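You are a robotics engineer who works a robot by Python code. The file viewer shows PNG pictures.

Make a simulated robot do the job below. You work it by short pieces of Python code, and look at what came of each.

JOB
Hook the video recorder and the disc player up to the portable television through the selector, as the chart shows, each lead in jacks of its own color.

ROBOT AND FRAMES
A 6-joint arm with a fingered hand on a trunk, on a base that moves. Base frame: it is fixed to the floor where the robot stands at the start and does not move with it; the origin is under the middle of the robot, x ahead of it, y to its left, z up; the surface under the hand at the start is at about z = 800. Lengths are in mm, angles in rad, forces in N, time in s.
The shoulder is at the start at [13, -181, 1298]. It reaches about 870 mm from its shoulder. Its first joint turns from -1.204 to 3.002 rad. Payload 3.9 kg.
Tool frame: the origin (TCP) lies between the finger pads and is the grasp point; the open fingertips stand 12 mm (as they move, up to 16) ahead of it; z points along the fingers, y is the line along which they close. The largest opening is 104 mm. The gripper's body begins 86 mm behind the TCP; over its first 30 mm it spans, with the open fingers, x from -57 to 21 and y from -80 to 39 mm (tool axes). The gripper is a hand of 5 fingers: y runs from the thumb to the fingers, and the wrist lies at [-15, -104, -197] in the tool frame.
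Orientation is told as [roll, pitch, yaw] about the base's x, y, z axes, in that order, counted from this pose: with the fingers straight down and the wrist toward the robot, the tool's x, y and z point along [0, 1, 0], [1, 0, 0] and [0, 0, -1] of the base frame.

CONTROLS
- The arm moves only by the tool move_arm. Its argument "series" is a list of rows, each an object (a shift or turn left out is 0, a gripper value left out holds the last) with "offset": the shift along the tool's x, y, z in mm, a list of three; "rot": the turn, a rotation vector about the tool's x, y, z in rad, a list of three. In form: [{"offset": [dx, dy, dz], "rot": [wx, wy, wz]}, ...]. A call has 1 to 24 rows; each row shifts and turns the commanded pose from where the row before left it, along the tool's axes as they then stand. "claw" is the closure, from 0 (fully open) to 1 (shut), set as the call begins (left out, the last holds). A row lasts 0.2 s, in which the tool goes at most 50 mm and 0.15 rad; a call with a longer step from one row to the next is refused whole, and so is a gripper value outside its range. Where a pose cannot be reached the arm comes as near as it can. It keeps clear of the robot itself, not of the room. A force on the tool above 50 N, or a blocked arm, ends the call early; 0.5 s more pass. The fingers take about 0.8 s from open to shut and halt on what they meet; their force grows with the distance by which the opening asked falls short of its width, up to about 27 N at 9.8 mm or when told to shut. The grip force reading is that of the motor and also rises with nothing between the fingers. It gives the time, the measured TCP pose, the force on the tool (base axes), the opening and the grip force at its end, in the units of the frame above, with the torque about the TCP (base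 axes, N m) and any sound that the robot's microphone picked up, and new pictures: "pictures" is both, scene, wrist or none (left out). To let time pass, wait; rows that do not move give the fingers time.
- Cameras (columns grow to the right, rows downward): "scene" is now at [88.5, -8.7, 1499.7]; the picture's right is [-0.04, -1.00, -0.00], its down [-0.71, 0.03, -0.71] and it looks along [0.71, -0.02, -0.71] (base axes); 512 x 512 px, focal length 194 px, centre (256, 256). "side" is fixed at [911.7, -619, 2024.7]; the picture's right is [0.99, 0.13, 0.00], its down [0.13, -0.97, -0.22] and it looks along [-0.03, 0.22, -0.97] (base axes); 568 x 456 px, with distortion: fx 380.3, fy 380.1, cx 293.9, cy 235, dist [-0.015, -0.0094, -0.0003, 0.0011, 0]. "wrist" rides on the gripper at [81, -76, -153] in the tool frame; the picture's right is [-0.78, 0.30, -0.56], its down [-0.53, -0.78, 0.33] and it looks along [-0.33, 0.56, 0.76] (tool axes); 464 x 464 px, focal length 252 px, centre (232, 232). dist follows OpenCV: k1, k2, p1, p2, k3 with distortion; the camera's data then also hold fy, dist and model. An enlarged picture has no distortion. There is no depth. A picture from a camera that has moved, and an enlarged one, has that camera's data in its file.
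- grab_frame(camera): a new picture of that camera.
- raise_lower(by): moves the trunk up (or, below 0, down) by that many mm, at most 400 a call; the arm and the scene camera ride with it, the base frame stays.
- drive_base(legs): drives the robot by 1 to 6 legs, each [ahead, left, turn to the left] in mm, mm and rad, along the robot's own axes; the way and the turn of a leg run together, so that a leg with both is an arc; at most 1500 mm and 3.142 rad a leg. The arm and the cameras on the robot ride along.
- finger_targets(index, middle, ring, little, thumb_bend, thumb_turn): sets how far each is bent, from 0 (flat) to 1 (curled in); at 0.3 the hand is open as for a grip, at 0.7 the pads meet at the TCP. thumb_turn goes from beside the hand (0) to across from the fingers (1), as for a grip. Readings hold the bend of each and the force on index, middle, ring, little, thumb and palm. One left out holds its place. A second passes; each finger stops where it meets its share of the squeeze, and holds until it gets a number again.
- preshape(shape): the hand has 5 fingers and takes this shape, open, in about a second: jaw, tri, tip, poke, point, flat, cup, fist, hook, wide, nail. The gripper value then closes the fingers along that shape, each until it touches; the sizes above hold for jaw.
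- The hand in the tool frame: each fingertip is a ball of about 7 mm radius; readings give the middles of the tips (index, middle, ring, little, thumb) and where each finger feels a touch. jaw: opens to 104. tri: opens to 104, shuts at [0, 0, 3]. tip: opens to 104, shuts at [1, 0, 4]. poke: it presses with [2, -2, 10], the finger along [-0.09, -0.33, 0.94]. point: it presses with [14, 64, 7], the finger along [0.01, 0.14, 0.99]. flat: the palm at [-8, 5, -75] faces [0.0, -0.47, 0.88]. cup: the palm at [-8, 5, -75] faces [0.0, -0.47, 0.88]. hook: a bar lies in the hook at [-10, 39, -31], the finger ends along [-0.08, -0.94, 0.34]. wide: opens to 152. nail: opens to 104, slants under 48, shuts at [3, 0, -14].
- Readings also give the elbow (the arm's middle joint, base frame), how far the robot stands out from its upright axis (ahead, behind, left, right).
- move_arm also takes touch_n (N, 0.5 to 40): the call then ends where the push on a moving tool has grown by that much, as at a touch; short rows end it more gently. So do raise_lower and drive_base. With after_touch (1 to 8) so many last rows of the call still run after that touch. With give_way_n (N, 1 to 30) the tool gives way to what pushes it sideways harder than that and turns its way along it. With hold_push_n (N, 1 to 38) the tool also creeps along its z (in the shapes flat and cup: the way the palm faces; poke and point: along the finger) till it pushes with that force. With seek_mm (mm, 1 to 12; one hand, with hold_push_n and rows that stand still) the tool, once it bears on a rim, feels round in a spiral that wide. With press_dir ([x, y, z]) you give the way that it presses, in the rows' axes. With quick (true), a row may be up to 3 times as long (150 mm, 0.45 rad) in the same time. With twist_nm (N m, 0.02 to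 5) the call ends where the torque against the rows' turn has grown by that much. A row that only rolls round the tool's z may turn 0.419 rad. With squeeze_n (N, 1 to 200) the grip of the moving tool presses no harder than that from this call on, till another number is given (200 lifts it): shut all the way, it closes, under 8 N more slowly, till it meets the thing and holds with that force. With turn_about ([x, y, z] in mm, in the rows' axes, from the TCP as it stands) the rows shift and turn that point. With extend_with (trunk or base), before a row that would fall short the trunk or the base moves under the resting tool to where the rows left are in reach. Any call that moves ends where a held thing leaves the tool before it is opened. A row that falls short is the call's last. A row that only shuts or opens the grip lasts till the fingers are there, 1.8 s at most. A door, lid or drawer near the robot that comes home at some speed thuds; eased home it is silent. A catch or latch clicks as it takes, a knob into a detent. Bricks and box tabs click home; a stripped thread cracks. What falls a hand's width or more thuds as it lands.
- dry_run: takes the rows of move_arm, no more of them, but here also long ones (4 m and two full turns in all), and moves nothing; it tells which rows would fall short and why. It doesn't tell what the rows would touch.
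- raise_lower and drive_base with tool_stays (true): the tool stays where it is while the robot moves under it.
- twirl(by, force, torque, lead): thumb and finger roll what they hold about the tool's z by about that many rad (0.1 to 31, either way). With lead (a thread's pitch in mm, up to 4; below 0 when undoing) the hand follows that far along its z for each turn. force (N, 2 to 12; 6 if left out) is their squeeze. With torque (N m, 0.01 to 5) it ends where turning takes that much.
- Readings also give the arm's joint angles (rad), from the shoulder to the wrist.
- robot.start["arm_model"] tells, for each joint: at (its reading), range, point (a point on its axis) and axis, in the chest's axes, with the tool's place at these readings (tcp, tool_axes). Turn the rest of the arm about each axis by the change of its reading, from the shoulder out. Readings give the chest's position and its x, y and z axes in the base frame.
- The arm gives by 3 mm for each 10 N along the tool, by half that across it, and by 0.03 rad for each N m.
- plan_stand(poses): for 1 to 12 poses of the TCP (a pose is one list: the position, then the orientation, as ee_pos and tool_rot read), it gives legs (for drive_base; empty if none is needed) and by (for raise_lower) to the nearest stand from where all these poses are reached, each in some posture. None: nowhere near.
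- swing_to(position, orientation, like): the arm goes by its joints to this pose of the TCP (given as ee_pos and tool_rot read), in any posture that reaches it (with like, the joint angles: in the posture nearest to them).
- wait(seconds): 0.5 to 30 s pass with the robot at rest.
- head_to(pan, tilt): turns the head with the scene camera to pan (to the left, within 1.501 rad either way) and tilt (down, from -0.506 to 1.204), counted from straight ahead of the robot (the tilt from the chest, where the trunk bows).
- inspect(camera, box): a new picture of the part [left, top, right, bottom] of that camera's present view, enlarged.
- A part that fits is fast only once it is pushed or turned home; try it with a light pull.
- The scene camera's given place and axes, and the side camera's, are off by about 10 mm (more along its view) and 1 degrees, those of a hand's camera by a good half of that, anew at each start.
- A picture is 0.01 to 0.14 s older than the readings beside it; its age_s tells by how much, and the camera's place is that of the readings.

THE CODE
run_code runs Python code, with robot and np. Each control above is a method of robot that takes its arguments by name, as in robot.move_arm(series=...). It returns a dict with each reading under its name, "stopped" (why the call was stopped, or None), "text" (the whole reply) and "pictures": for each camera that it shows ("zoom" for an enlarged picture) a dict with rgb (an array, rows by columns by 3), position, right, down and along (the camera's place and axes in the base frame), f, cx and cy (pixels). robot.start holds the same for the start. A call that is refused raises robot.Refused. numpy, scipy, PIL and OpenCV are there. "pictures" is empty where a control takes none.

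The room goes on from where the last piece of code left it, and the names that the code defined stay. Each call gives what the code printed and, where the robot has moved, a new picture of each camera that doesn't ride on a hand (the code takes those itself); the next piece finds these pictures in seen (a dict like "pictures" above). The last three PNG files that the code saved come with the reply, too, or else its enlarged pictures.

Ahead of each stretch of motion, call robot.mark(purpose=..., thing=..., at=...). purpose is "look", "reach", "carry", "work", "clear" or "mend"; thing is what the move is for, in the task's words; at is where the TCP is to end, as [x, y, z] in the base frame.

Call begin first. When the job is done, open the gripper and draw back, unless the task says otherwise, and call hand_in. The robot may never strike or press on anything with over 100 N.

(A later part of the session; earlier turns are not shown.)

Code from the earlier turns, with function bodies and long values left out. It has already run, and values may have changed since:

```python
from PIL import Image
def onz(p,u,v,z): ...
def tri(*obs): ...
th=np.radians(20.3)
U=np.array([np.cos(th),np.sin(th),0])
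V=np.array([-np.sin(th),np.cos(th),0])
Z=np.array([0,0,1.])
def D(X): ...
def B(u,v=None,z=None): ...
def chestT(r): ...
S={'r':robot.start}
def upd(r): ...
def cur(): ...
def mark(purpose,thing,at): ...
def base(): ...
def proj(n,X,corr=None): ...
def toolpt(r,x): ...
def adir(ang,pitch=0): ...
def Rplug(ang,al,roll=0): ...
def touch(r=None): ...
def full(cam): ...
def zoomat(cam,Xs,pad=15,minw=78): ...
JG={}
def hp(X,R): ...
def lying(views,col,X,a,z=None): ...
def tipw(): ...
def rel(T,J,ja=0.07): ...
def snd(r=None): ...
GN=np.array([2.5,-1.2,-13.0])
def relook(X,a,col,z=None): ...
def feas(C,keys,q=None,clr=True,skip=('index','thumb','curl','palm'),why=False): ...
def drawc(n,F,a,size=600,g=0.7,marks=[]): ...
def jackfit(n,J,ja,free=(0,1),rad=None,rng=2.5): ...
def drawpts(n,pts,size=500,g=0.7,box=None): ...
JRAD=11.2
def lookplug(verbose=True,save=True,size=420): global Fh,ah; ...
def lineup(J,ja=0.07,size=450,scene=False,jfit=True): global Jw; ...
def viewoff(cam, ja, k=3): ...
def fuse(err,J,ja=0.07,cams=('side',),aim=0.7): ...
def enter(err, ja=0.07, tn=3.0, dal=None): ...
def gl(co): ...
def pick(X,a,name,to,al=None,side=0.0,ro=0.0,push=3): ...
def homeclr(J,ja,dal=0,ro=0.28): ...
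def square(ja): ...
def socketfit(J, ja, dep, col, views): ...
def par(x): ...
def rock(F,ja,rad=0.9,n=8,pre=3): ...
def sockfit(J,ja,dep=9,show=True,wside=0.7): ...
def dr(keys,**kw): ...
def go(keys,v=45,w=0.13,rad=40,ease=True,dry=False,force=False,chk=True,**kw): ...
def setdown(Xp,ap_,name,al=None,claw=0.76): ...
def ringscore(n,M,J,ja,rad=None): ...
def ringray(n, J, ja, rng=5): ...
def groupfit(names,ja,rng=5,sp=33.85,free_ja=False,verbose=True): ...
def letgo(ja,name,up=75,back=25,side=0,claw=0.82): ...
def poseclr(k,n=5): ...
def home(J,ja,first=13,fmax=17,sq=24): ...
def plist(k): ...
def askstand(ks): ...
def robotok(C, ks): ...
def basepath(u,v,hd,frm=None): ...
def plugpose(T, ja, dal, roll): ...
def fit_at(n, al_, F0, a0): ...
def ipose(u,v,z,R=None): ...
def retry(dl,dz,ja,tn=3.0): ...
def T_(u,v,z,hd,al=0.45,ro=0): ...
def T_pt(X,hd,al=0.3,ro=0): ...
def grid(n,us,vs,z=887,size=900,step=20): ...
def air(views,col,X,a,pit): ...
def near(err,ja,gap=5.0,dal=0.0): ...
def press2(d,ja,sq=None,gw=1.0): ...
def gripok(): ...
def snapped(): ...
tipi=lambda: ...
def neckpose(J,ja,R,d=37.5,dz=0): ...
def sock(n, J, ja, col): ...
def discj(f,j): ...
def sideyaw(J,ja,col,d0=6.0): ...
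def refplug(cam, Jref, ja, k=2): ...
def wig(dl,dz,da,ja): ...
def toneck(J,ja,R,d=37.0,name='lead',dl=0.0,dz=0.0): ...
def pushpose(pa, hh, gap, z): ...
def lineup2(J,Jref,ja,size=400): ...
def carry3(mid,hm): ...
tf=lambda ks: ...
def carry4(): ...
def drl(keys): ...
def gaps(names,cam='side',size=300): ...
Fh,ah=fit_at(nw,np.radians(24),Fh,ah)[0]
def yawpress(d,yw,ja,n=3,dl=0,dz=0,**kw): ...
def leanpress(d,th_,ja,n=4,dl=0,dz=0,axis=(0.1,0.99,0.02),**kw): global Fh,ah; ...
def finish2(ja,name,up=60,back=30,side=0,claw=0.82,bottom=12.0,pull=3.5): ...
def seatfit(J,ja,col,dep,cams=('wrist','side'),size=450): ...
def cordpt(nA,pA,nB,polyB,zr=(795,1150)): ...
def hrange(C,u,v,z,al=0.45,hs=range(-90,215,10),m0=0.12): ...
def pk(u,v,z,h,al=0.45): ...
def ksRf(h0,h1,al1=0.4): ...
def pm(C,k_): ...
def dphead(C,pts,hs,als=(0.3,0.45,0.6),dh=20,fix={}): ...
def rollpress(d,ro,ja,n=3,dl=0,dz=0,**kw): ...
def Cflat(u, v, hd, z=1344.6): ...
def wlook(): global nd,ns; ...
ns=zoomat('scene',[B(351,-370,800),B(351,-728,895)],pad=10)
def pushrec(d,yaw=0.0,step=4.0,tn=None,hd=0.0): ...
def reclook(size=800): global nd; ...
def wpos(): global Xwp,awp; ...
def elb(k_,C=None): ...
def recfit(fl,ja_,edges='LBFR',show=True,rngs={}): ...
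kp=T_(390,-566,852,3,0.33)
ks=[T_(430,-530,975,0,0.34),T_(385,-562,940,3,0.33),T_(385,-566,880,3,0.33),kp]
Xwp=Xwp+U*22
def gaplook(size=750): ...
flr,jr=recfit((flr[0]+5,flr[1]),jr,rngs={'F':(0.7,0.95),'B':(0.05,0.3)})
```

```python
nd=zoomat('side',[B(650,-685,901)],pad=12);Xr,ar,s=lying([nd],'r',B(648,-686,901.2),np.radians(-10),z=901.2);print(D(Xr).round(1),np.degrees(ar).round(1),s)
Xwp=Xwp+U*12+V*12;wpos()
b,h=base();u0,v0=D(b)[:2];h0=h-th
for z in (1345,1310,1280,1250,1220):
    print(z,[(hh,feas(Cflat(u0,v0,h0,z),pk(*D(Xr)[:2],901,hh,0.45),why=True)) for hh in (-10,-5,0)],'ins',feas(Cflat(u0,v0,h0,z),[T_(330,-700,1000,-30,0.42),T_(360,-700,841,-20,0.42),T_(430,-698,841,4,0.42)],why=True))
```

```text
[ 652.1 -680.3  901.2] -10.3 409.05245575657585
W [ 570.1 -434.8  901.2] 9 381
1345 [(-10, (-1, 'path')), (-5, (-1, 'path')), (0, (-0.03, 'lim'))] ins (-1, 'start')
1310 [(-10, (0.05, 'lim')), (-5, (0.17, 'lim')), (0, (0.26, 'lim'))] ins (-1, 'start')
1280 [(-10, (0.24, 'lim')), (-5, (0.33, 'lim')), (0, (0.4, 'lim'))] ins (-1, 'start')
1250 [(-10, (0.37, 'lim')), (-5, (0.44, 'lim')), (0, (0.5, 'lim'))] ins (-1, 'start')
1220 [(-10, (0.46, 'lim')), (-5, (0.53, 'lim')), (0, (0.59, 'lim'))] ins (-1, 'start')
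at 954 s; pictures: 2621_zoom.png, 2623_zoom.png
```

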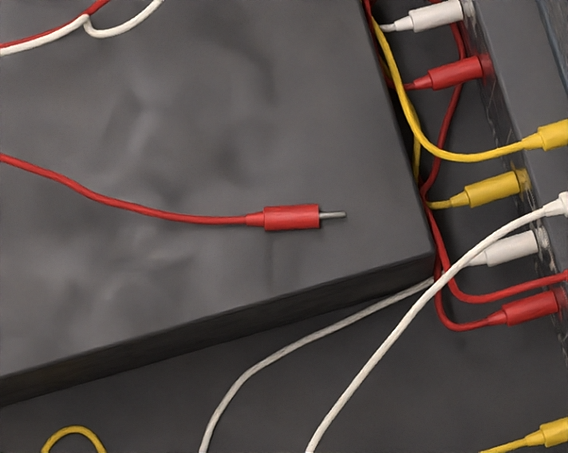

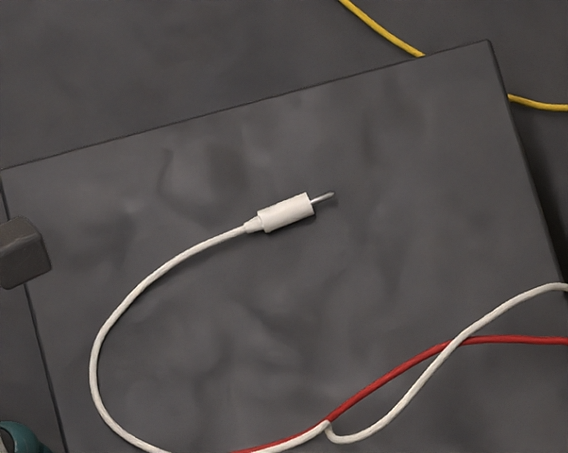

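```python
o=B(flr[0],flr[1],841)
for i,c in enumerate('YWR'): JG['r'+c]=o+adir(jr-np.pi/2)*(255.5+33.85*i)
print([D(JG['r'+c]).round(1) for c in 'YWR'],jr)
ptsR=[(652,-680,901),(640,-682,940),(540,-695,950),(440,-705,945),(385,-710,925),(368,-708,880),(368,-705,845),(410,-700,841),(434,-698,841)]
for z in (1345,1310,1275,1250):
    C=Cflat(u0,v0,h0,z);print(z,[[h_ for h_ in range(-30,31,5) if pm(C,T_(*p_,h_,0.42))>0.15] for p_ in ptsR][::1] and [(lambda l:(min(l),max(l)) if l else None)([h_ for h_ in range(-40,41,5) if pm(C,T_(*p_,h_,0.42))>0.15]) for p_ in ptsR])
for st in ((50,-200,-0.05),(50,-240,0.0),(70,-210,-0.15),(20,-240,0.0)):
  for z in (1345,1300):
    C=Cflat(*st,z);print(st,z,[(lambda l:(min(l),max(l)) if l else None)([h_ for h_ in range(-40,41,5) if pm(C,T_(*p_,h_,0.42))>0.15]) for p_ in ptsR])
```

```text
[array([ 443.3, -630.1,  841. ]), array([ 445.8, -663.9,  841. ]), array([ 448.3, -697.6,  841. ])] 0.0737
1345 [(15, 40), (-10, 40), (-40, 40), (-40, 40), (-40, 20), (-40, 40), (-40, 40), (-40, 40), (-40, 40)]
1310 [(0, 40), (-20, 40), (-40, 40), (-40, 20), (-40, 0), (-40, 15), (-40, 40), (-40, 40), (-40, 40)]
1275 [(-10, 40), (-25, 40), (-40, 40), (-30, 5), (-30, -15), (-40, -5), (-40, 20), (-40, 40), (-40, 40)]
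1250 [(-15, 40), (-25, 40), (-40, 40), (-20, -5), (-25, -20), (-35, -15), (-40, 0), (-40, 30), (-40, 40)]
(50, -200, -0.05) 1345 [(0, 40), (-20, 40), (-40, 40), (-40, 40), (-40, 40), (-40, 40), (-40, 40), (-40, 40), (-40, 40)]
(50, -200, -0.05) 1300 [(-15, 40), (-30, 40), (-40, 40), (-35, 35), (-35, 10), (-40, 30), (-40, 40), (-40, 40), (-40, 40)]
(50, -240, 0.0) 1345 [(-15, 40), (-30, 40), (-40, 40), (-40, 40), (-40, 30), (-40, 40), (-40, 40), (-40, 40), (-40, 40)]
(50, -240, 0.0) 1300 [(-25, 40), (-35, 40), (-40, 40), (-25, 25), (-30, 10), (-40, 25), (-40, 40), (-40, 40), (-40, 40)]
(70, -210, -0.15) 1345 [(-5, 40), (-20, 40), (-40, 40), (-40, 40), (-40, 40), (-40, 40), (-40, 40), (-40, 40), (-40, 40)]
(70, -210, -0.15) 1300 [(-15, 40), (-30, 40), (-40, 40), (-40, 40), (-40, 30), (-40, 40), (-40, 40), (-40, 40), (-40, 40)]
(20, -240, 0.0) 1345 [(5, 40), (-15, 40), (-40, 40), (-40, 40), (-40, 40), (-40, 40), (-40, 40), (-40, 40), (-40, 40)]
(20, -240, 0.0) 1300 [(-10, 40), (-25, 40), (-40, 40), (-30, 40), (-30, 20), (-40, 40), (-40, 40), (-40, 40), (-40, 40)]
at 954 s; pictures: none, as the robot has not moved
```

```python
mark('reach','red lead',Xr)
Rr=Rplug(ar+0.03,0.45);ks=[T_(408,-566,853,4,0.33),T_(405,-585,935,2,0.35),T_(480,-630,1000,-3,0.4),hp(Xr+Z*110,Rr)];go(ks,dry=True)
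r=go(ks,v=40,rad=25,claw=0.79)
flr,jr=recfit(flr,jr,rngs={'F':(0.6,0.95),'B':(0.05,0.3),'R':(0.05,0.5)},show=False)
r=upd(robot.raise_lower(by=-70));print(D(toolpt(r,GN)).round(1))
Xr,ar=relook(Xr,ar,'r');print(poseclr(hp(Xr,Rplug(ar+0.03,0.45))),dr([hp(Xr+Z*3,Rplug(ar+0.03,0.45))]))
```

```text
robot: ok
n 10 err 0 margin 0.4 maxdq 0.29 end [ 0.81  0.34  0.    0.75 -0.44 -1.21  1.81] | clear [('thumb-rec', 21, 0), ('index-rec', 22, 0)]
  min cone 0.3
recorder fl (np.float64(425.1), np.float64(-374.2)) ja 0.0749 res 0.34 corners [(np.float64(425.0), np.float64(-374.0)), (np.float64(699.0), np.float64(-354.0)), (np.float64(726.0), np.float64(-711.0)), (np.float64(452.0), np.float64(-731.0))] centre [ 575.6 -542.4]
[ 663.8 -678.4  944.7]
plug [ 653.6 -678.4  901.2] -8.4 shift [1.2 2.2 0. ] score 221
(np.float64(0.38), [('curl-rec', 4), ('thumb-rec', 7), ('index-rec', 7), ('palm-rec', 25), ('fore-rec', 80)]) ok
at 960 s; pictures: scene, side, a1.png
```

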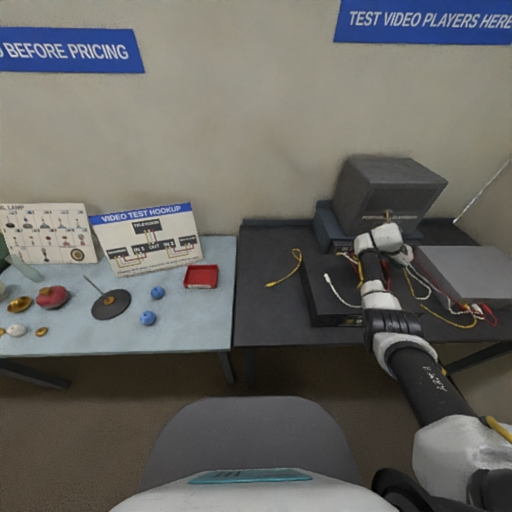

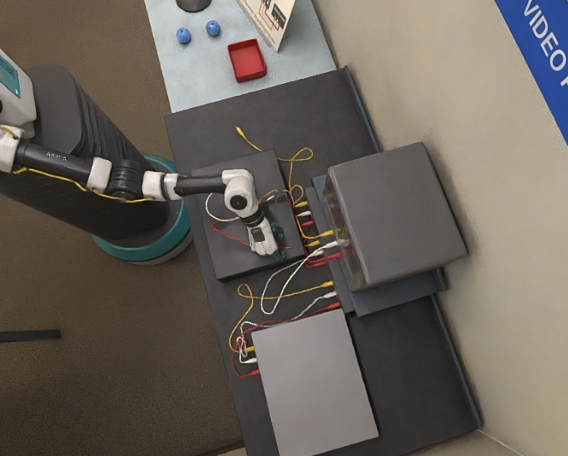

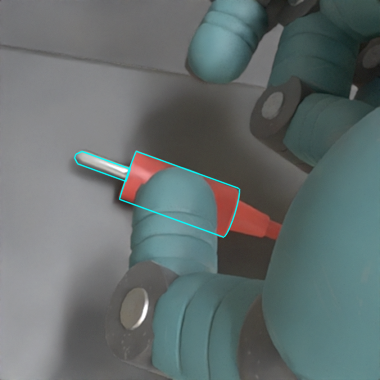

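```python
o=B(flr[0],flr[1],841)
for i,c in enumerate('YWR'): JG['r'+c]=o+adir(jr-np.pi/2)*(255.5+33.85*i)
J=JG['rR'];ja=float(jr)
ok=pick(Xr-adir(ar)*1.0,ar+np.radians(1.5),'red lead',J-adir(ja)*45,al=0.45);print(ok)
```

```text
down G [ 651.4 -678.7  902.4] [-1.2 -0.5  1.2] [-0.7, 0.9, 3.6] ['touch: [[-3.2, 21.3, -7.8], -, -, -, [-2.4, -22.1, -6.9]]']
shut G [ 652.3 -678.7  901.7] gap 7.9 [6.6, 0.1, 0.0, 0.0, 5.3, 0.0] ['touch: [[3.2, 6.3, -12.2], -, -, -, [1.9, -8.5, -13.8]]'] [0.6, 0.3, 1.5]
lifted [9.1, 0.0, 0.0, 0.1, 8.9, 0.1] ['touch: [[4.8, 4.1, -11.6], -, -, -, [3.7, -7.8, -12.2]]']
held [22.0]: ahead 20.6 off [-1.4 -1.4  3. ] al 23.0 yaw -4.7
True
at 964 s; pictures: scene, side, a1.png
```

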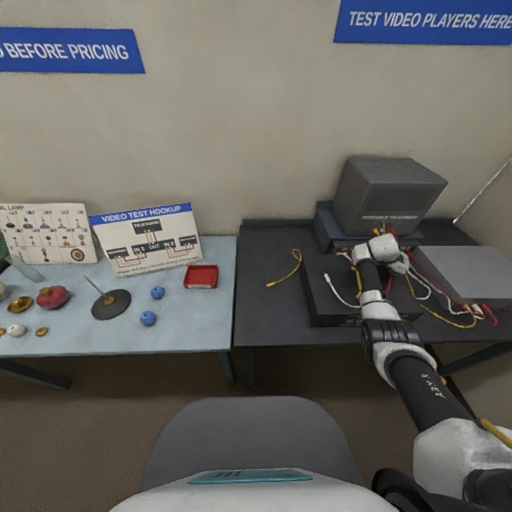

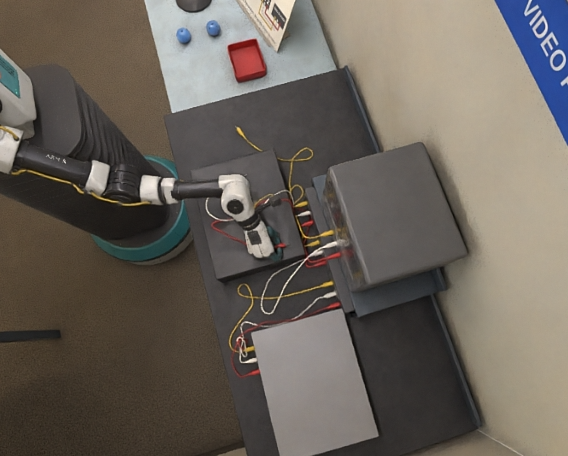

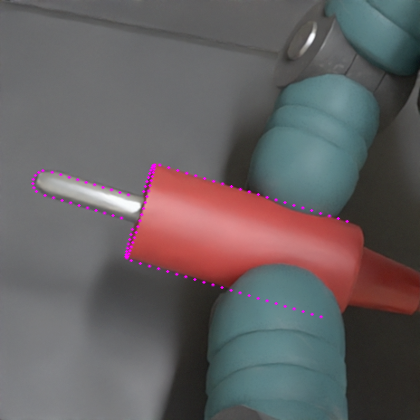

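```python
k=plugpose(J-adir(ja)*50+Z*4,ja,0.0,0.0);mark('carry','red lead',k[0])
r=upd(robot.raise_lower(by=70));print(D(toolpt(r,GN)).round(1),r['finger forces'])
ks=[T_(540,-698,975,-10,0.43),T_(430,-715,955,-12,0.42),T_(385,-720,925,-12,0.42)];go(ks,dry=True)
r=go(ks,v=28,w=0.1,rad=30);print(r['finger forces'],r['force'],snd())
def rlook():
    global nd,ns
    nd=zoomat('side',[B(330,-760,880),B(760,-380,900),B(330,-420,900),B(760,-740,850)],pad=4);ns=zoomat('scene',[B(330,-760,840),B(720,-400,900),B(400,-400,850)],pad=8)
    Image.fromarray(np.hstack([drawpts(nd,[],680),drawpts(ns,[],680)])).save('a1.png')
rlook()
```

```text
[ 651.8 -677.7  984. ] [8.9, 0.0, 0.0, 0.0, 8.7, 0.0]
  robot: ok
n 8 err 0 margin 0.53 maxdq 0.22 end [-0.33  0.81  0.    1.77  0.01 -1.38  2.28] | clear []
  min cone 0.31
[7.9, 0.0, 0.1, 0.0, 7.9, 0.0] [0.5, 0.0, 0.2] []
at 969 s; pictures: scene, side, a1.png
```

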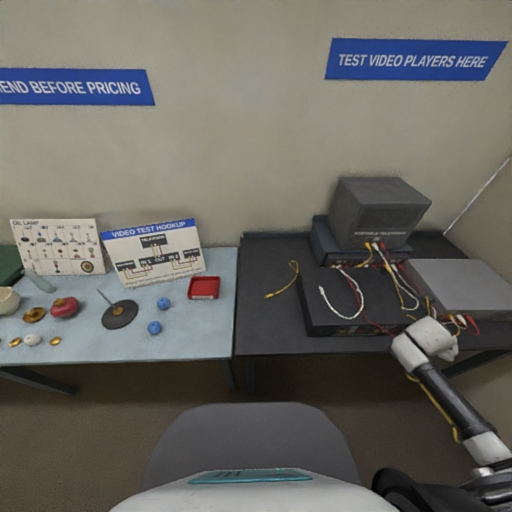

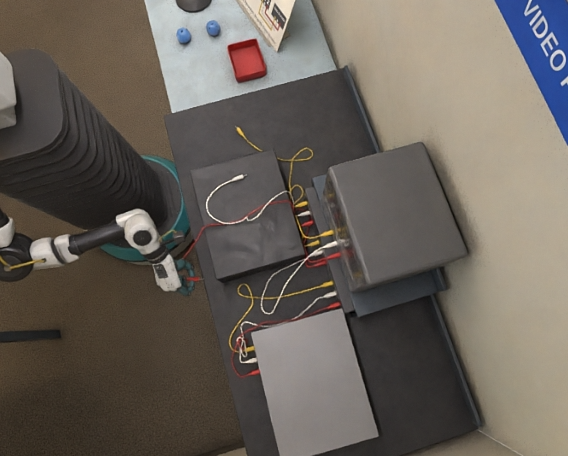

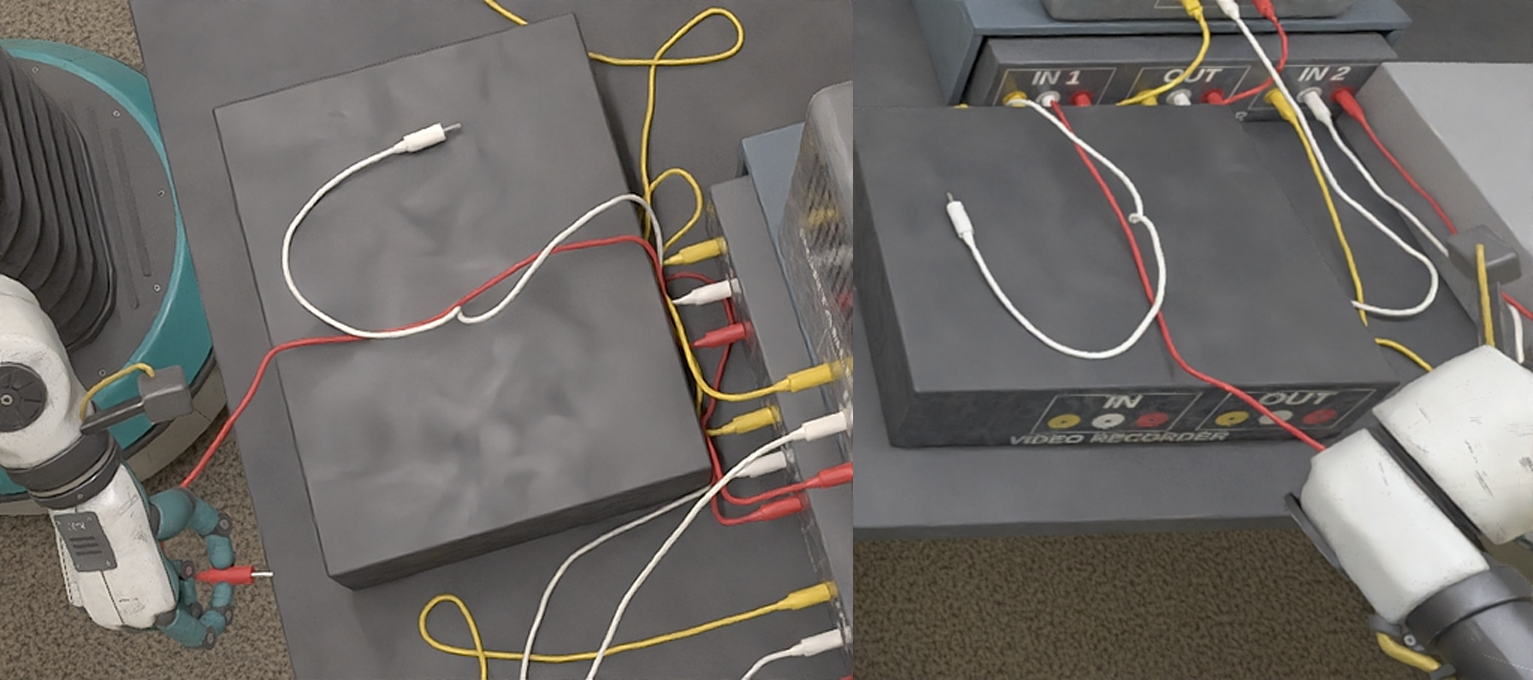

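```python
C=chestT(S['r']);A_=B(715,-612,897)
for p_ in [(370,-760,925),(360,-790,925),(350,-810,925),(370,-830,925),(340,-770,925)]:
    X=B(*p_);t=(450-715)/(p_[0]-25-715);print(p_,'len',round(75+np.linalg.norm(X-U*25-A_)+50),'cross',round(-612+t*(p_[1]+12+612)),(lambda l:(min(l),max(l)) if l else None)([h_ for h_ in range(-50,41,5) if pm(C,T_(*p_,h_,0.42))>0.2]))
```

```text
(370, -760, 925) len 524 cross -709 (-50, 5)
(360, -790, 925) len 546 cross -728 (-50, -5)
(350, -810, 925) len 563 cross -738 (-50, -10)
(370, -830, 925) len 555 cross -760 (-50, 5)
(340, -770, 925) len 556 cross -709 (-50, -10)
at 969 s; pictures: none, as the robot has not moved
```

```python
k_=T_(345,-782,925,-24,0.42);print(dr([k_]))
r=go([k_],v=8,w=0.05,touch_n=2.0,force=True);print(D(toolpt(r,GN)).round(),r['finger forces'],r['force'],snd());rlook()
```

```text
ok
[ 343. -785.  925.] [7.6, 0.1, 0.0, 0.1, 7.8, 0.0] [0.8, 0.3, 0.1] []
at 973 s; pictures: scene, side, a1.png
```

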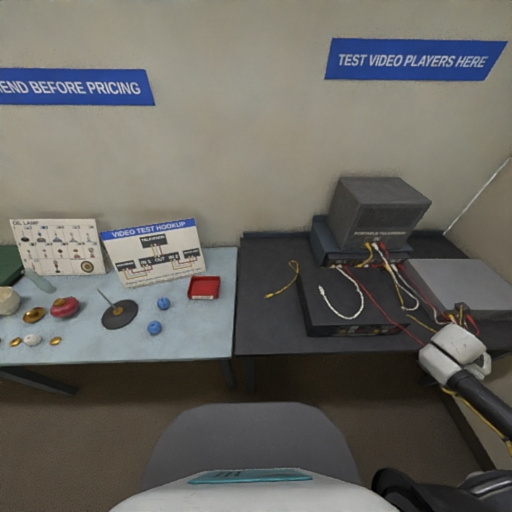

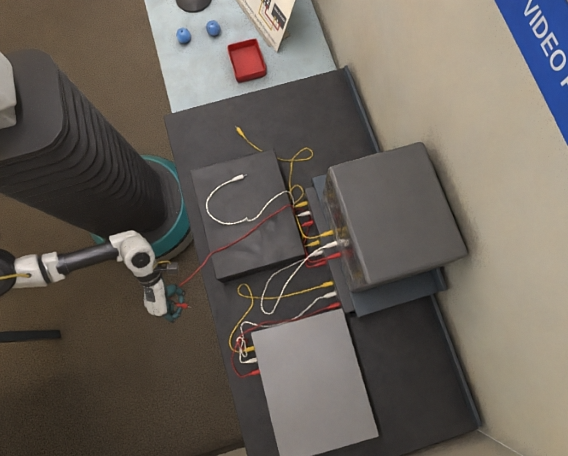

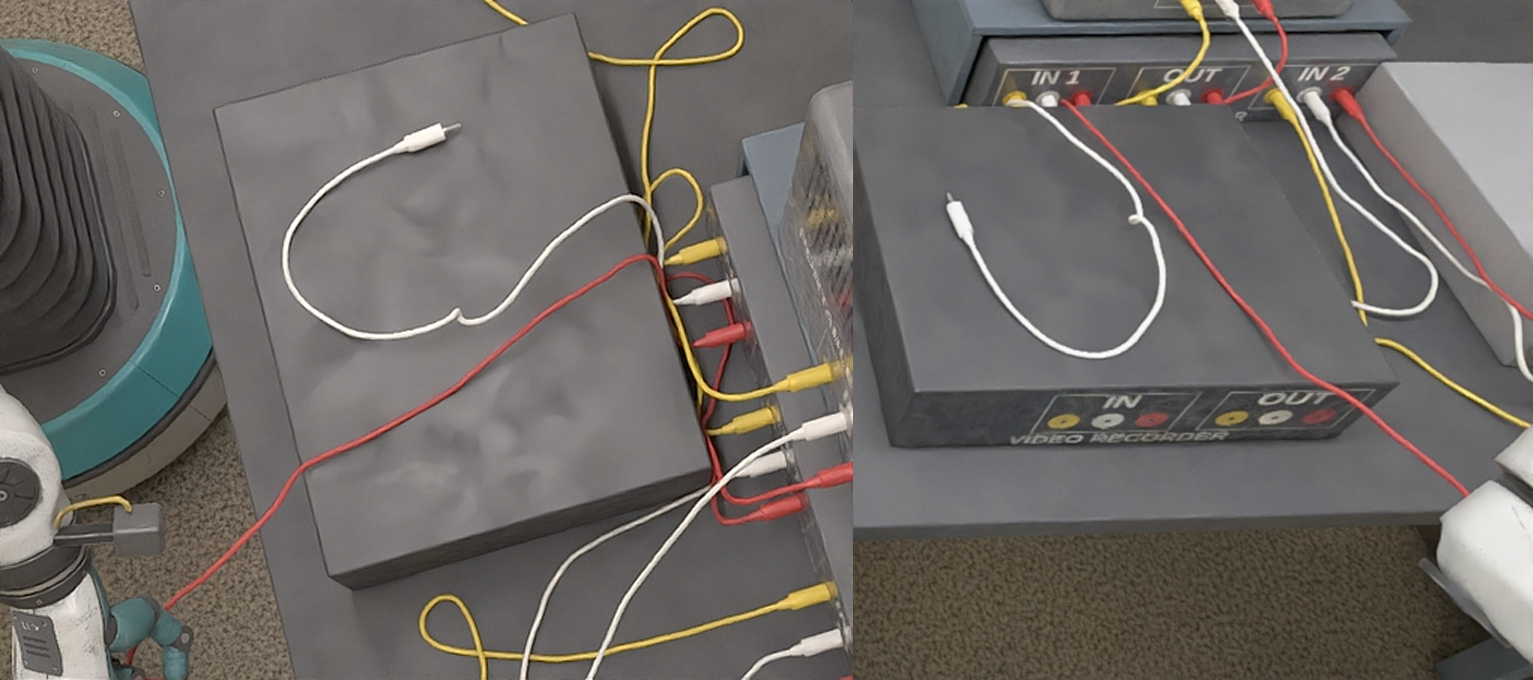

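```python
k_=T_(374,-848,918,-24,0.42);print(dr([k_]),poseclr(k_))
r=go([k_],v=8,w=0.05,touch_n=2.0,force=True);print(D(toolpt(r,GN)).round(),r['finger forces'],r['force'],snd());rlook()
```

```text
ok (np.float64(0.7), [('thumb-rec', 98), ('plug-desk', 107), ('thumb-desk', 117), ('plug-disc', 122), ('index-desk', 124)])
[ 373. -846.  918.] [8.8, 0.0, 0.0, 0.1, 8.9, 0.1] [0.5, -0.2, 1.2] []
at 977 s; pictures: scene, side, a1.png
```

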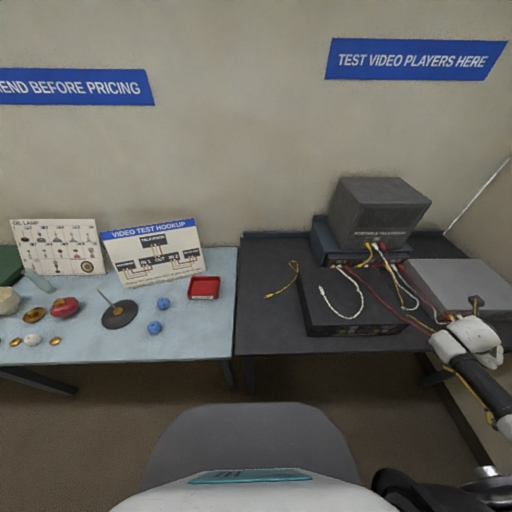

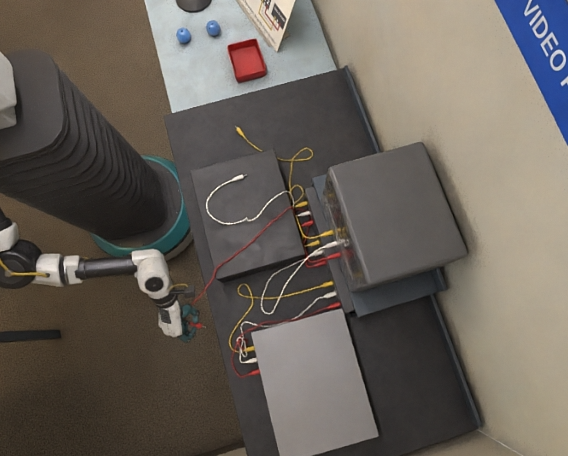

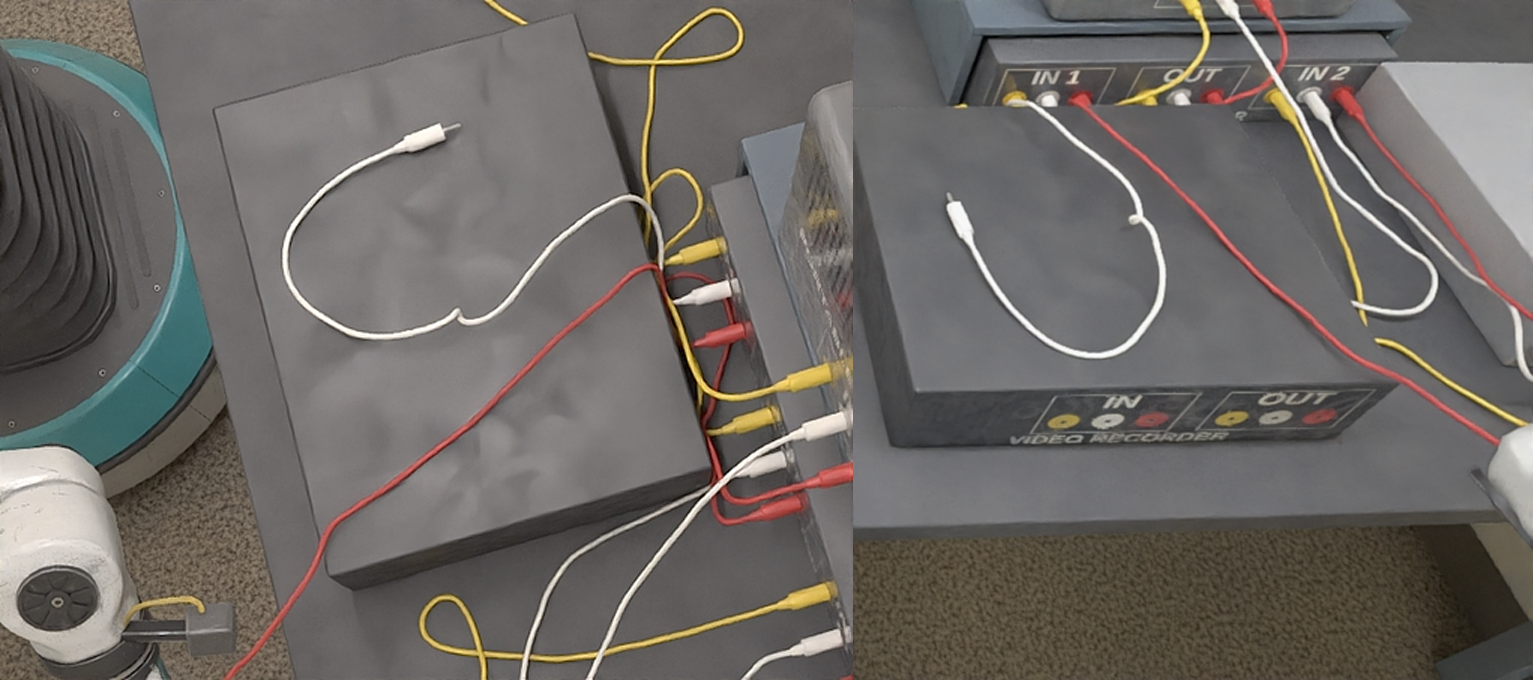

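```python
lookplug(save=False)
k=plugpose(J-adir(ja)*50+Z*2,ja,0.0,0.1)
ks=[T_(378,-800,870,-18,0.42,0.05),T_(372,-745,848,-6,0.42,0.1),k];go(ks,dry=True)
r=go(ks,v=22,w=0.1,rad=20);print(r['finger forces'],r['force'],snd());rlook()
nw=lookplug(save=False);n=full('wrist');Image.fromarray(np.hstack([drawc(nw,cur()[0]+cur()[1]@Fh,cur()[1]@ah,600),drawpts(n,proj(n,[JG['rY'],JG['rW'],J,tipw()]),600)])).save('a2.png')
```

```text
held [19.1]: ahead 19.2 off [-0.8 -0.6  3.4] al 13.3 yaw 2.6
  robot: ok
n 7 err 0 margin 0.71 maxdq 0.13 end [-0.34  0.75  0.    1.62  0.12 -1.12  1.87] | clear []
  min cone 0.32
[8.9, 0.1, 0.1, 0.0, 9.1, 0.1] [-0.3, 0.2, 0.9] []
held [19.5]: ahead 20.1 off [-0.8 -3.1  3.4] al 14.5 yaw 1.1
at 980 s; pictures: scene, side, a1.png, a2.png
```

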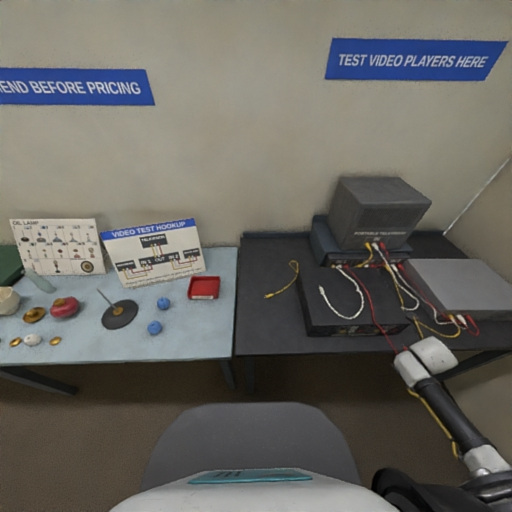

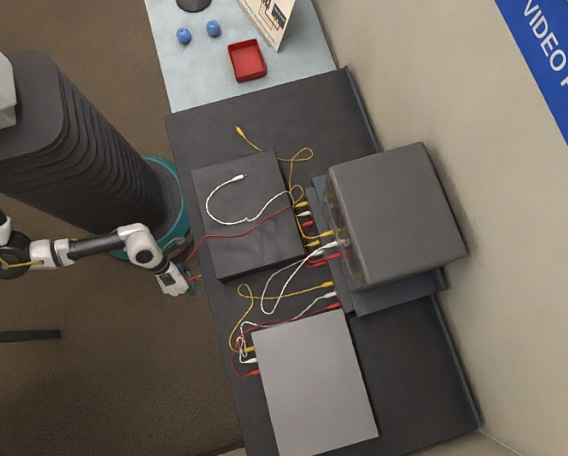

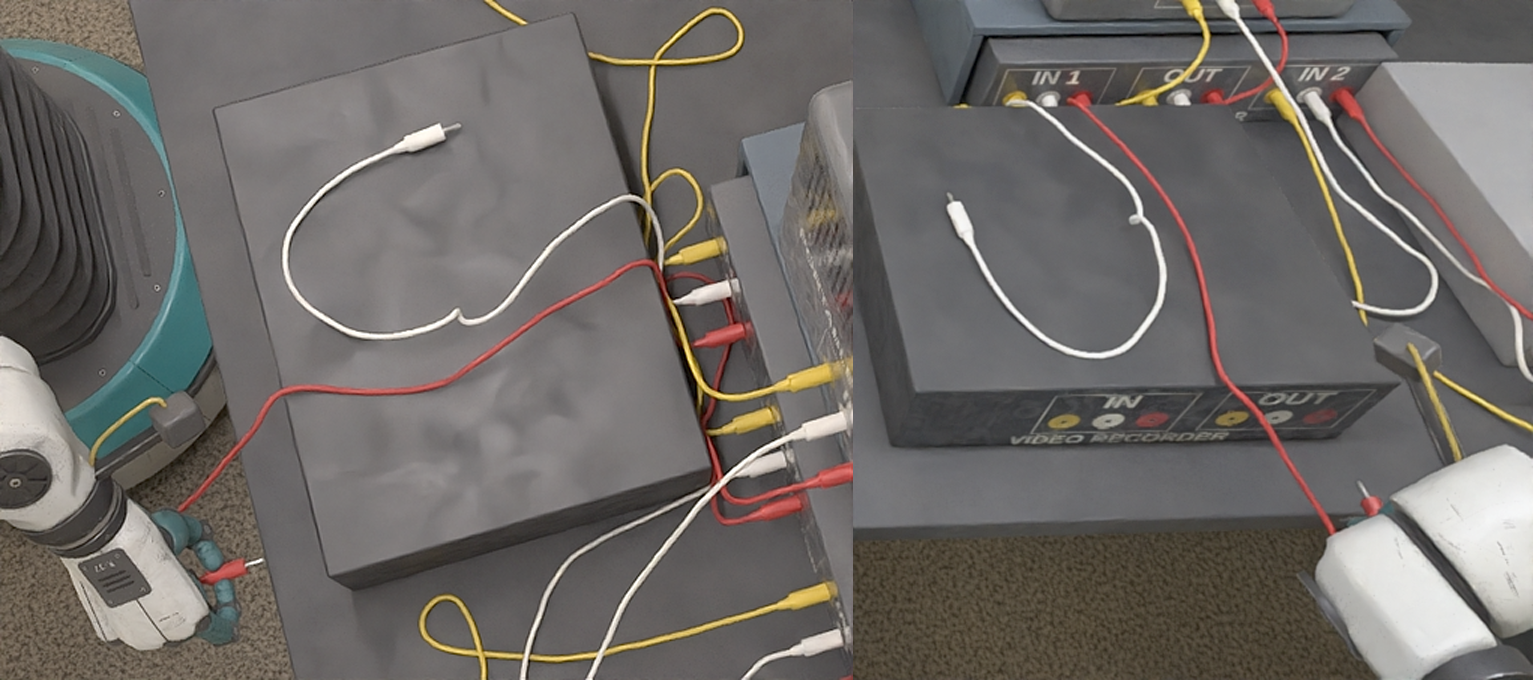

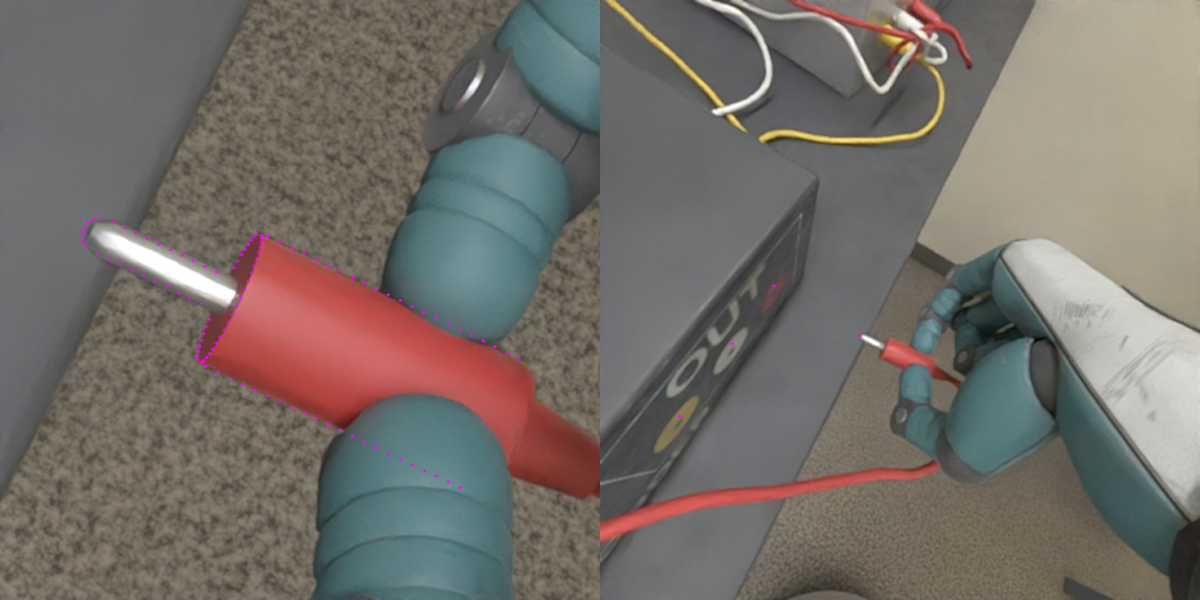

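```python
ns2=zoomat('scene',[JG['rY'],JG['rR']],pad=8);nw2=zoomat('wrist',[JG['rY'],JG['rR']],pad=25)
Image.fromarray(np.hstack([drawpts(nw2,proj(nw2,np.array([JG['r'+c] for c in 'YWR'])),700),drawpts(ns2,proj(ns2,np.array([JG['r'+c] for c in 'YWR'])),700)])).save('a1.png')
```

```text
at 980 s; pictures: a1.png
```

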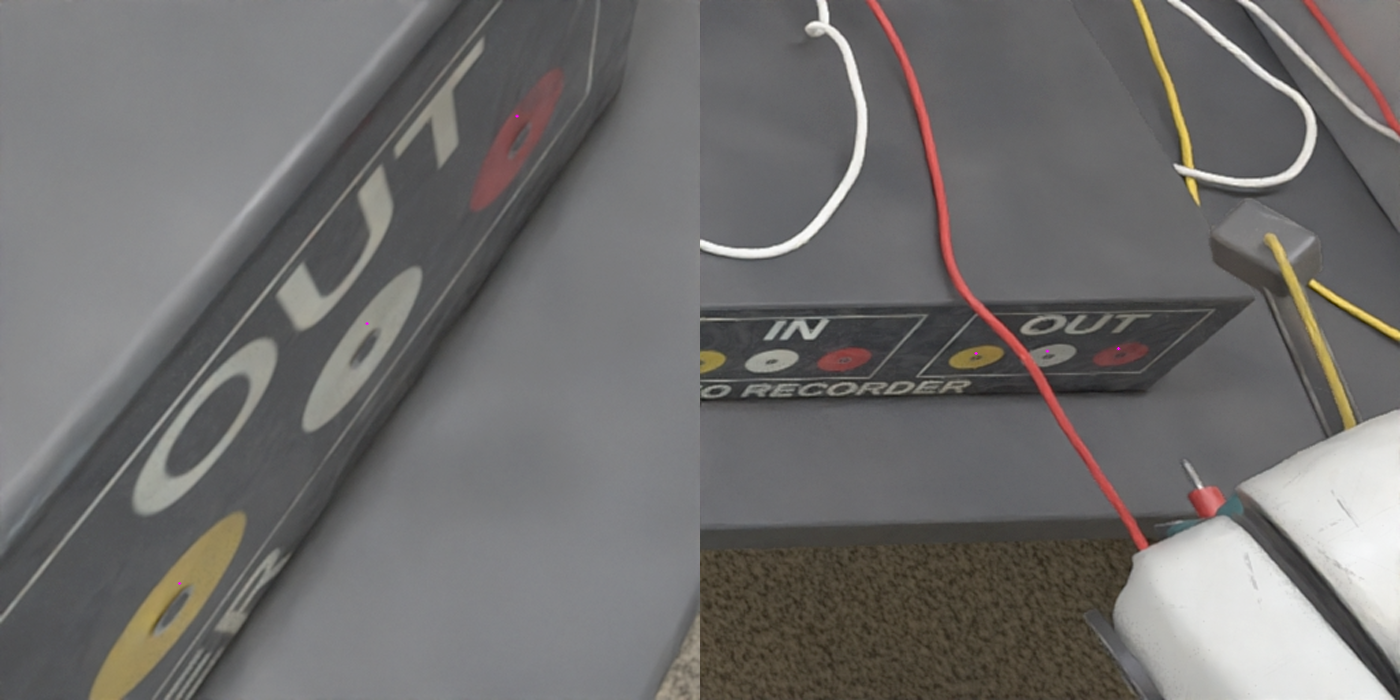

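```python
Jy,obs=groupfit(['rY','rW','rR'],ja,rng=7)
kw2=700/464;ks2=700/512
for c,pw,ps in (('Y',(168,613),(976.5-700,358)),('W',(363,349),(1049-700,356)),('R',(517,140),(1120.5-700,354))):
    X,e=tri((nw2,pw[0]/kw2,pw[1]/kw2),(ns2,ps[0]/ks2,ps[1]/ks2));print(c,D(X).round(1),e,'wrist@841',D(onz(nw2,pw[0]/kw2,pw[1]/kw2,841)).round(1),'scene@841',D(onz(ns2,ps[0]/ks2,ps[1]/ks2,841)).round(1))
Image.fromarray(np.hstack([drawpts(n,pts,400) for n,uv,i,pts in obs])).save('a1.png')
```

```text
group [ 442.8 -626.5  840.3] dja 0.0 res [ 0.54  0.36 -0.11 -0.01 -0.55 -0.44  0.  ]
Y [ 441.7 -626.5  843.5] [0.9, 0.9] wrist@841 [ 443.1 -626.   841. ] scene@841 [ 442.  -628.2  841. ]
W [ 443.5 -659.7  844.6] [0.8, 0.8] wrist@841 [ 445.1 -659.9  841. ] scene@841 [ 444.4 -662.4  841. ]
R [ 445.2 -692.3  845.9] [0.9, 0.9] wrist@841 [ 447.2 -693.5  841. ] scene@841 [ 446.8 -696.2  841. ]
at 980 s; pictures: a1.png
```

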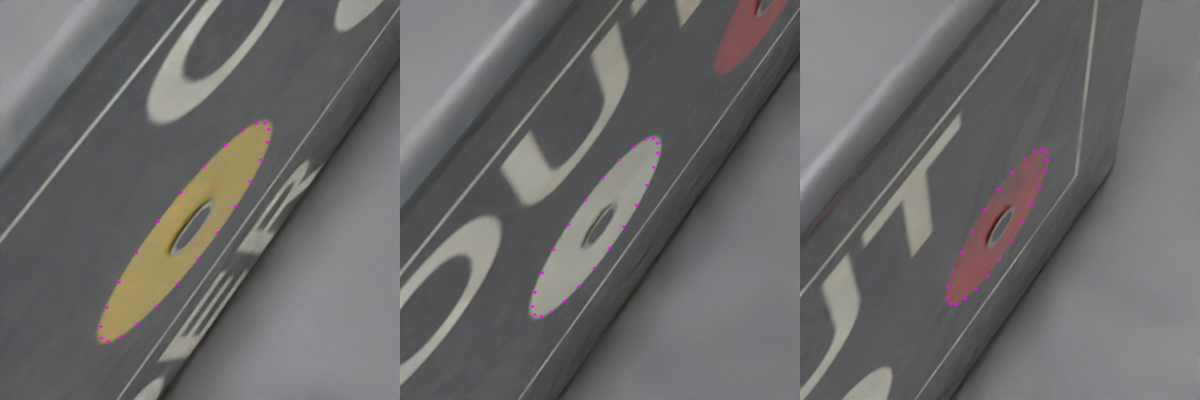

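```python
ja=0.068
for i,c in enumerate('YWR'): JG['r'+c]=B(442.9,-626.1,841)+adir(ja-np.pi/2)*33.85*i
J=JG['rR'];print(D(J))
k=plugpose(J-adir(ja)*11+Z*0.5,ja,0.10,0.05);print(poseclr(k))
mark('carry','red lead',k[0])
r=go([k],v=15,w=0.1,force=True);print(r['force'],touch())
err=lineup(J,ja,scene=True,size=380);e2=fuse(err,J,ja,cams=('side','scene'))
```

```text
[ 447.5  -693.64  841.  ]
(np.float64(0.92), [('plug-rec', 11), ('plug-desk', 32), ('index-rec', 39), ('thumb-rec', 39), ('index-desk', 39)])
[0.5, 0.7, -1.0] ['touch: [[1.9, 3.7, -9.8], -, -, -, [2.3, -7.2, -12.1]]']
held [20.8]: ahead 21.0 off [-0.9 -1.9  3.6] al 14.8 yaw 0.9
jack by wrist [-2.8  2.8  0. ] tip rel [-8.2 -4.5 -0.5] axis [ 1.   -0.    0.09] [8.8, 0.0, 0.0, 0.1, 9.1, 0.0] ['touch: [[1.9, 3.7, -9.8], -, -, -, [2.3, -7.2, -12.1]]']
side normal [-0.98 -0.18] shifts [0.7 0.7 0.6] along -1.9 score 25.0
scene normal [-0.81  0.59] shifts [1.4 1.4 1.5] along -1.8 score 20.3
fused [-8.2 -3.5  0.9]
at 981 s; pictures: scene, side, a1.png
```

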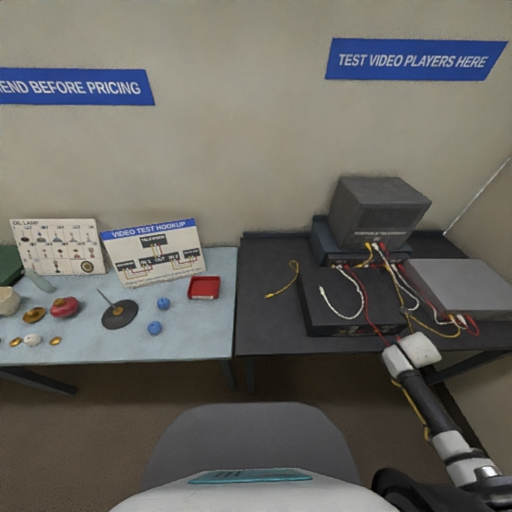

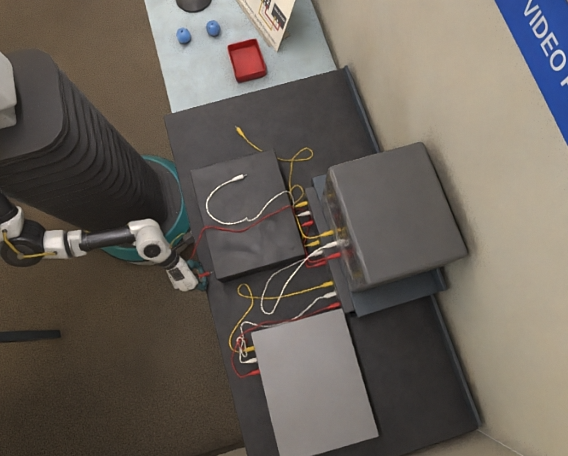

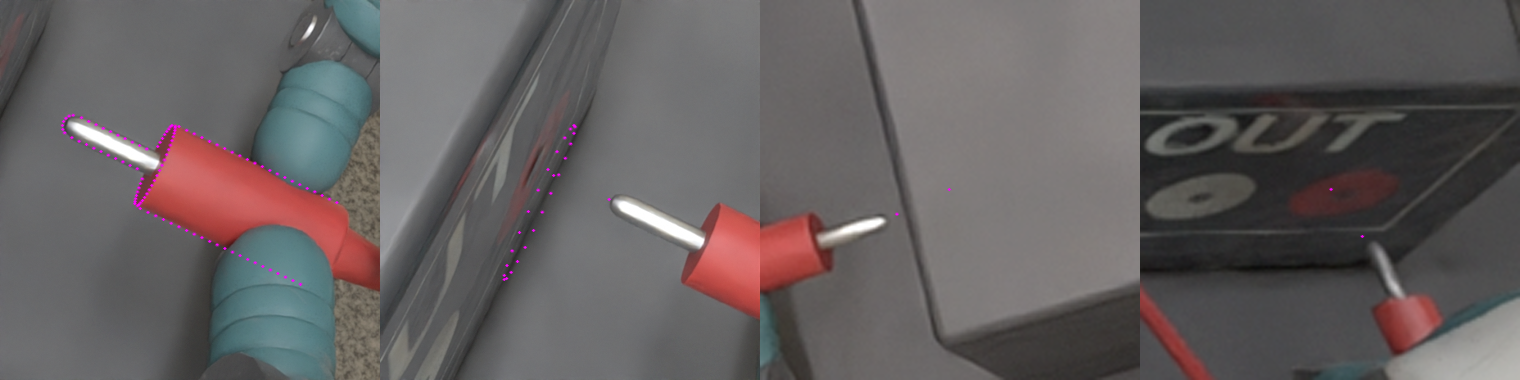

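```python
def look2(J,ja,size=500):
    nw=lookplug(save=False);e0=rel(tipw(),J,ja);print('model tip',e0.round(1),'axis',rel(cur()[1]@ah,0,ja).round(3))
    t=np.linspace(0,2*np.pi,24,endpoint=False)[:,None];ring_=J+JRAD*(np.cos(t)*adir(ja+np.pi/2)+np.sin(t)*Z);aim=tipw()-adir(ja)*e0[0]
    nj=zoomat('wrist',[J,tipw()],pad=15);ns=zoomat('scene',[J],pad=5)
    Js,pts=jackfit(ns,J,ja,free=(1,2),rng=4);d=rel(Js,J,ja);n_,m,vals,_=viewoff('scene',ja)
    print('scene: jack shift',d.round(1),'across view %.1f'%(n_@d),'plug shift %.1f'%m[0],'normal',n_.round(2),'-> tip across view %.1f'%(n_@e0+m[0]-n_@d))
    Image.fromarray(np.hstack([drawpts(nj,proj(nj,np.vstack([ring_,J,tipw(),aim])),size),drawpts(ns,np.vstack([pts,proj(ns,np.array([Js,tipw()+Js-J]))]),size,box=(proj(ns,J),60))])).save('a1.png');return e0
e0=look2(J,ja,650)
```

```text
held [20.9]: ahead 21.0 off [-0.9 -2.   3.4] al 14.8 yaw 0.9
model tip [-11.   -1.5  -0.3] axis [ 1.   -0.    0.09]
scene: jack shift [-0.  -4.1 -2.7] across view 1.8 plug shift 1.4 normal [-0.06 -0.81  0.59] -> tip across view 1.3
at 981 s; pictures: a1.png
```

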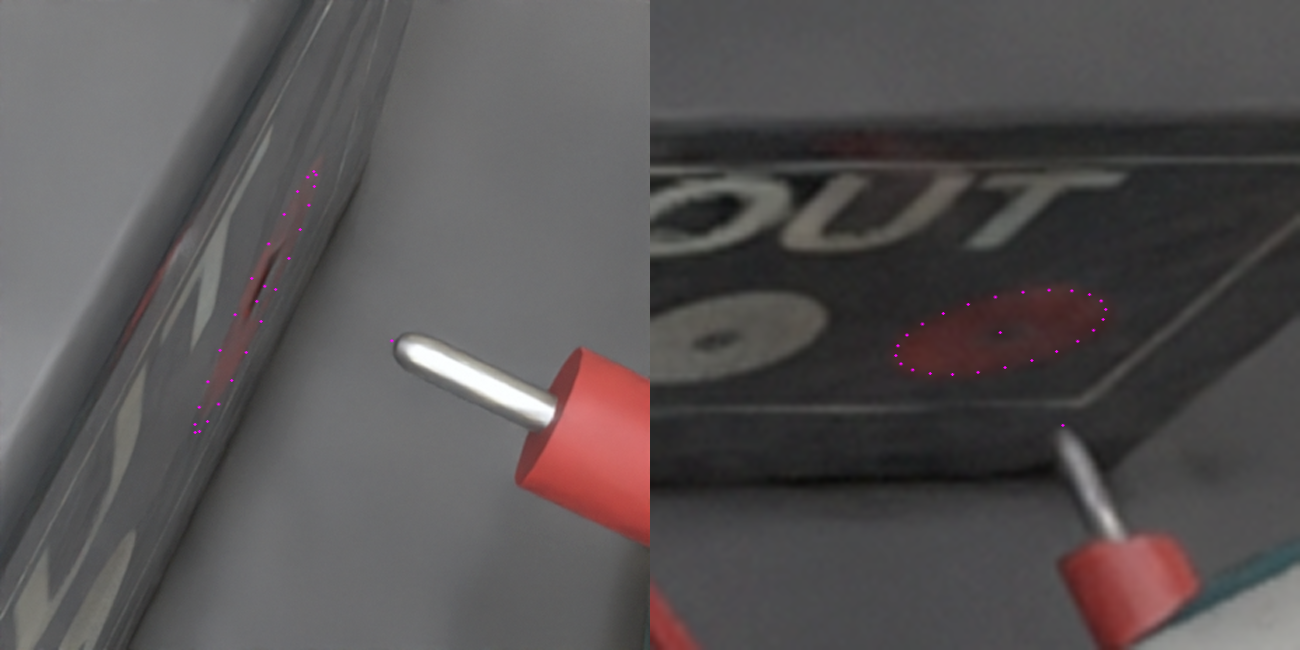

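```python
J=J-adir(ja+np.pi/2)*0.9;JG['rR']=J
mark('work','red lead',cur()[0]+adir(ja)*25)
d=enter(np.array([-11.0,-0.6,-0.1]),ja,3.0,0.06);print(rel(toolpt(S['r'],GN),J,ja).round(1),touch())
def peek2(J,size=500):
    nw=zoomat('wrist',[toolpt(S['r'],Fh-ah*5)],pad=12);ns=zoomat('scene',[J],pad=5);nd=zoomat('side',[J],pad=5)
    Image.fromarray(np.hstack([drawpts(nw,[],size),drawpts(ns,[],size,box=(proj(ns,J-adir(ja)*12),70)),drawpts(nd,[],size,box=(proj(nd,J-adir(ja)*20),70))])).save('a1.png')
peek2(J)
```

```text
enter: stopped True moved [14.   1.3  0.1] depth 3.0 F [ 1.1  0.  -0.7] [14.6, 0.0, 0.0, 0.0, 15.8, 0.1] []
[-32.1  -1.6   1.1] ['touch: [[2.4, 3.4, -10.5], -, -, -, [2.4, -7.2, -12.3]]']
at 983 s; pictures: scene, side, a1.png
```

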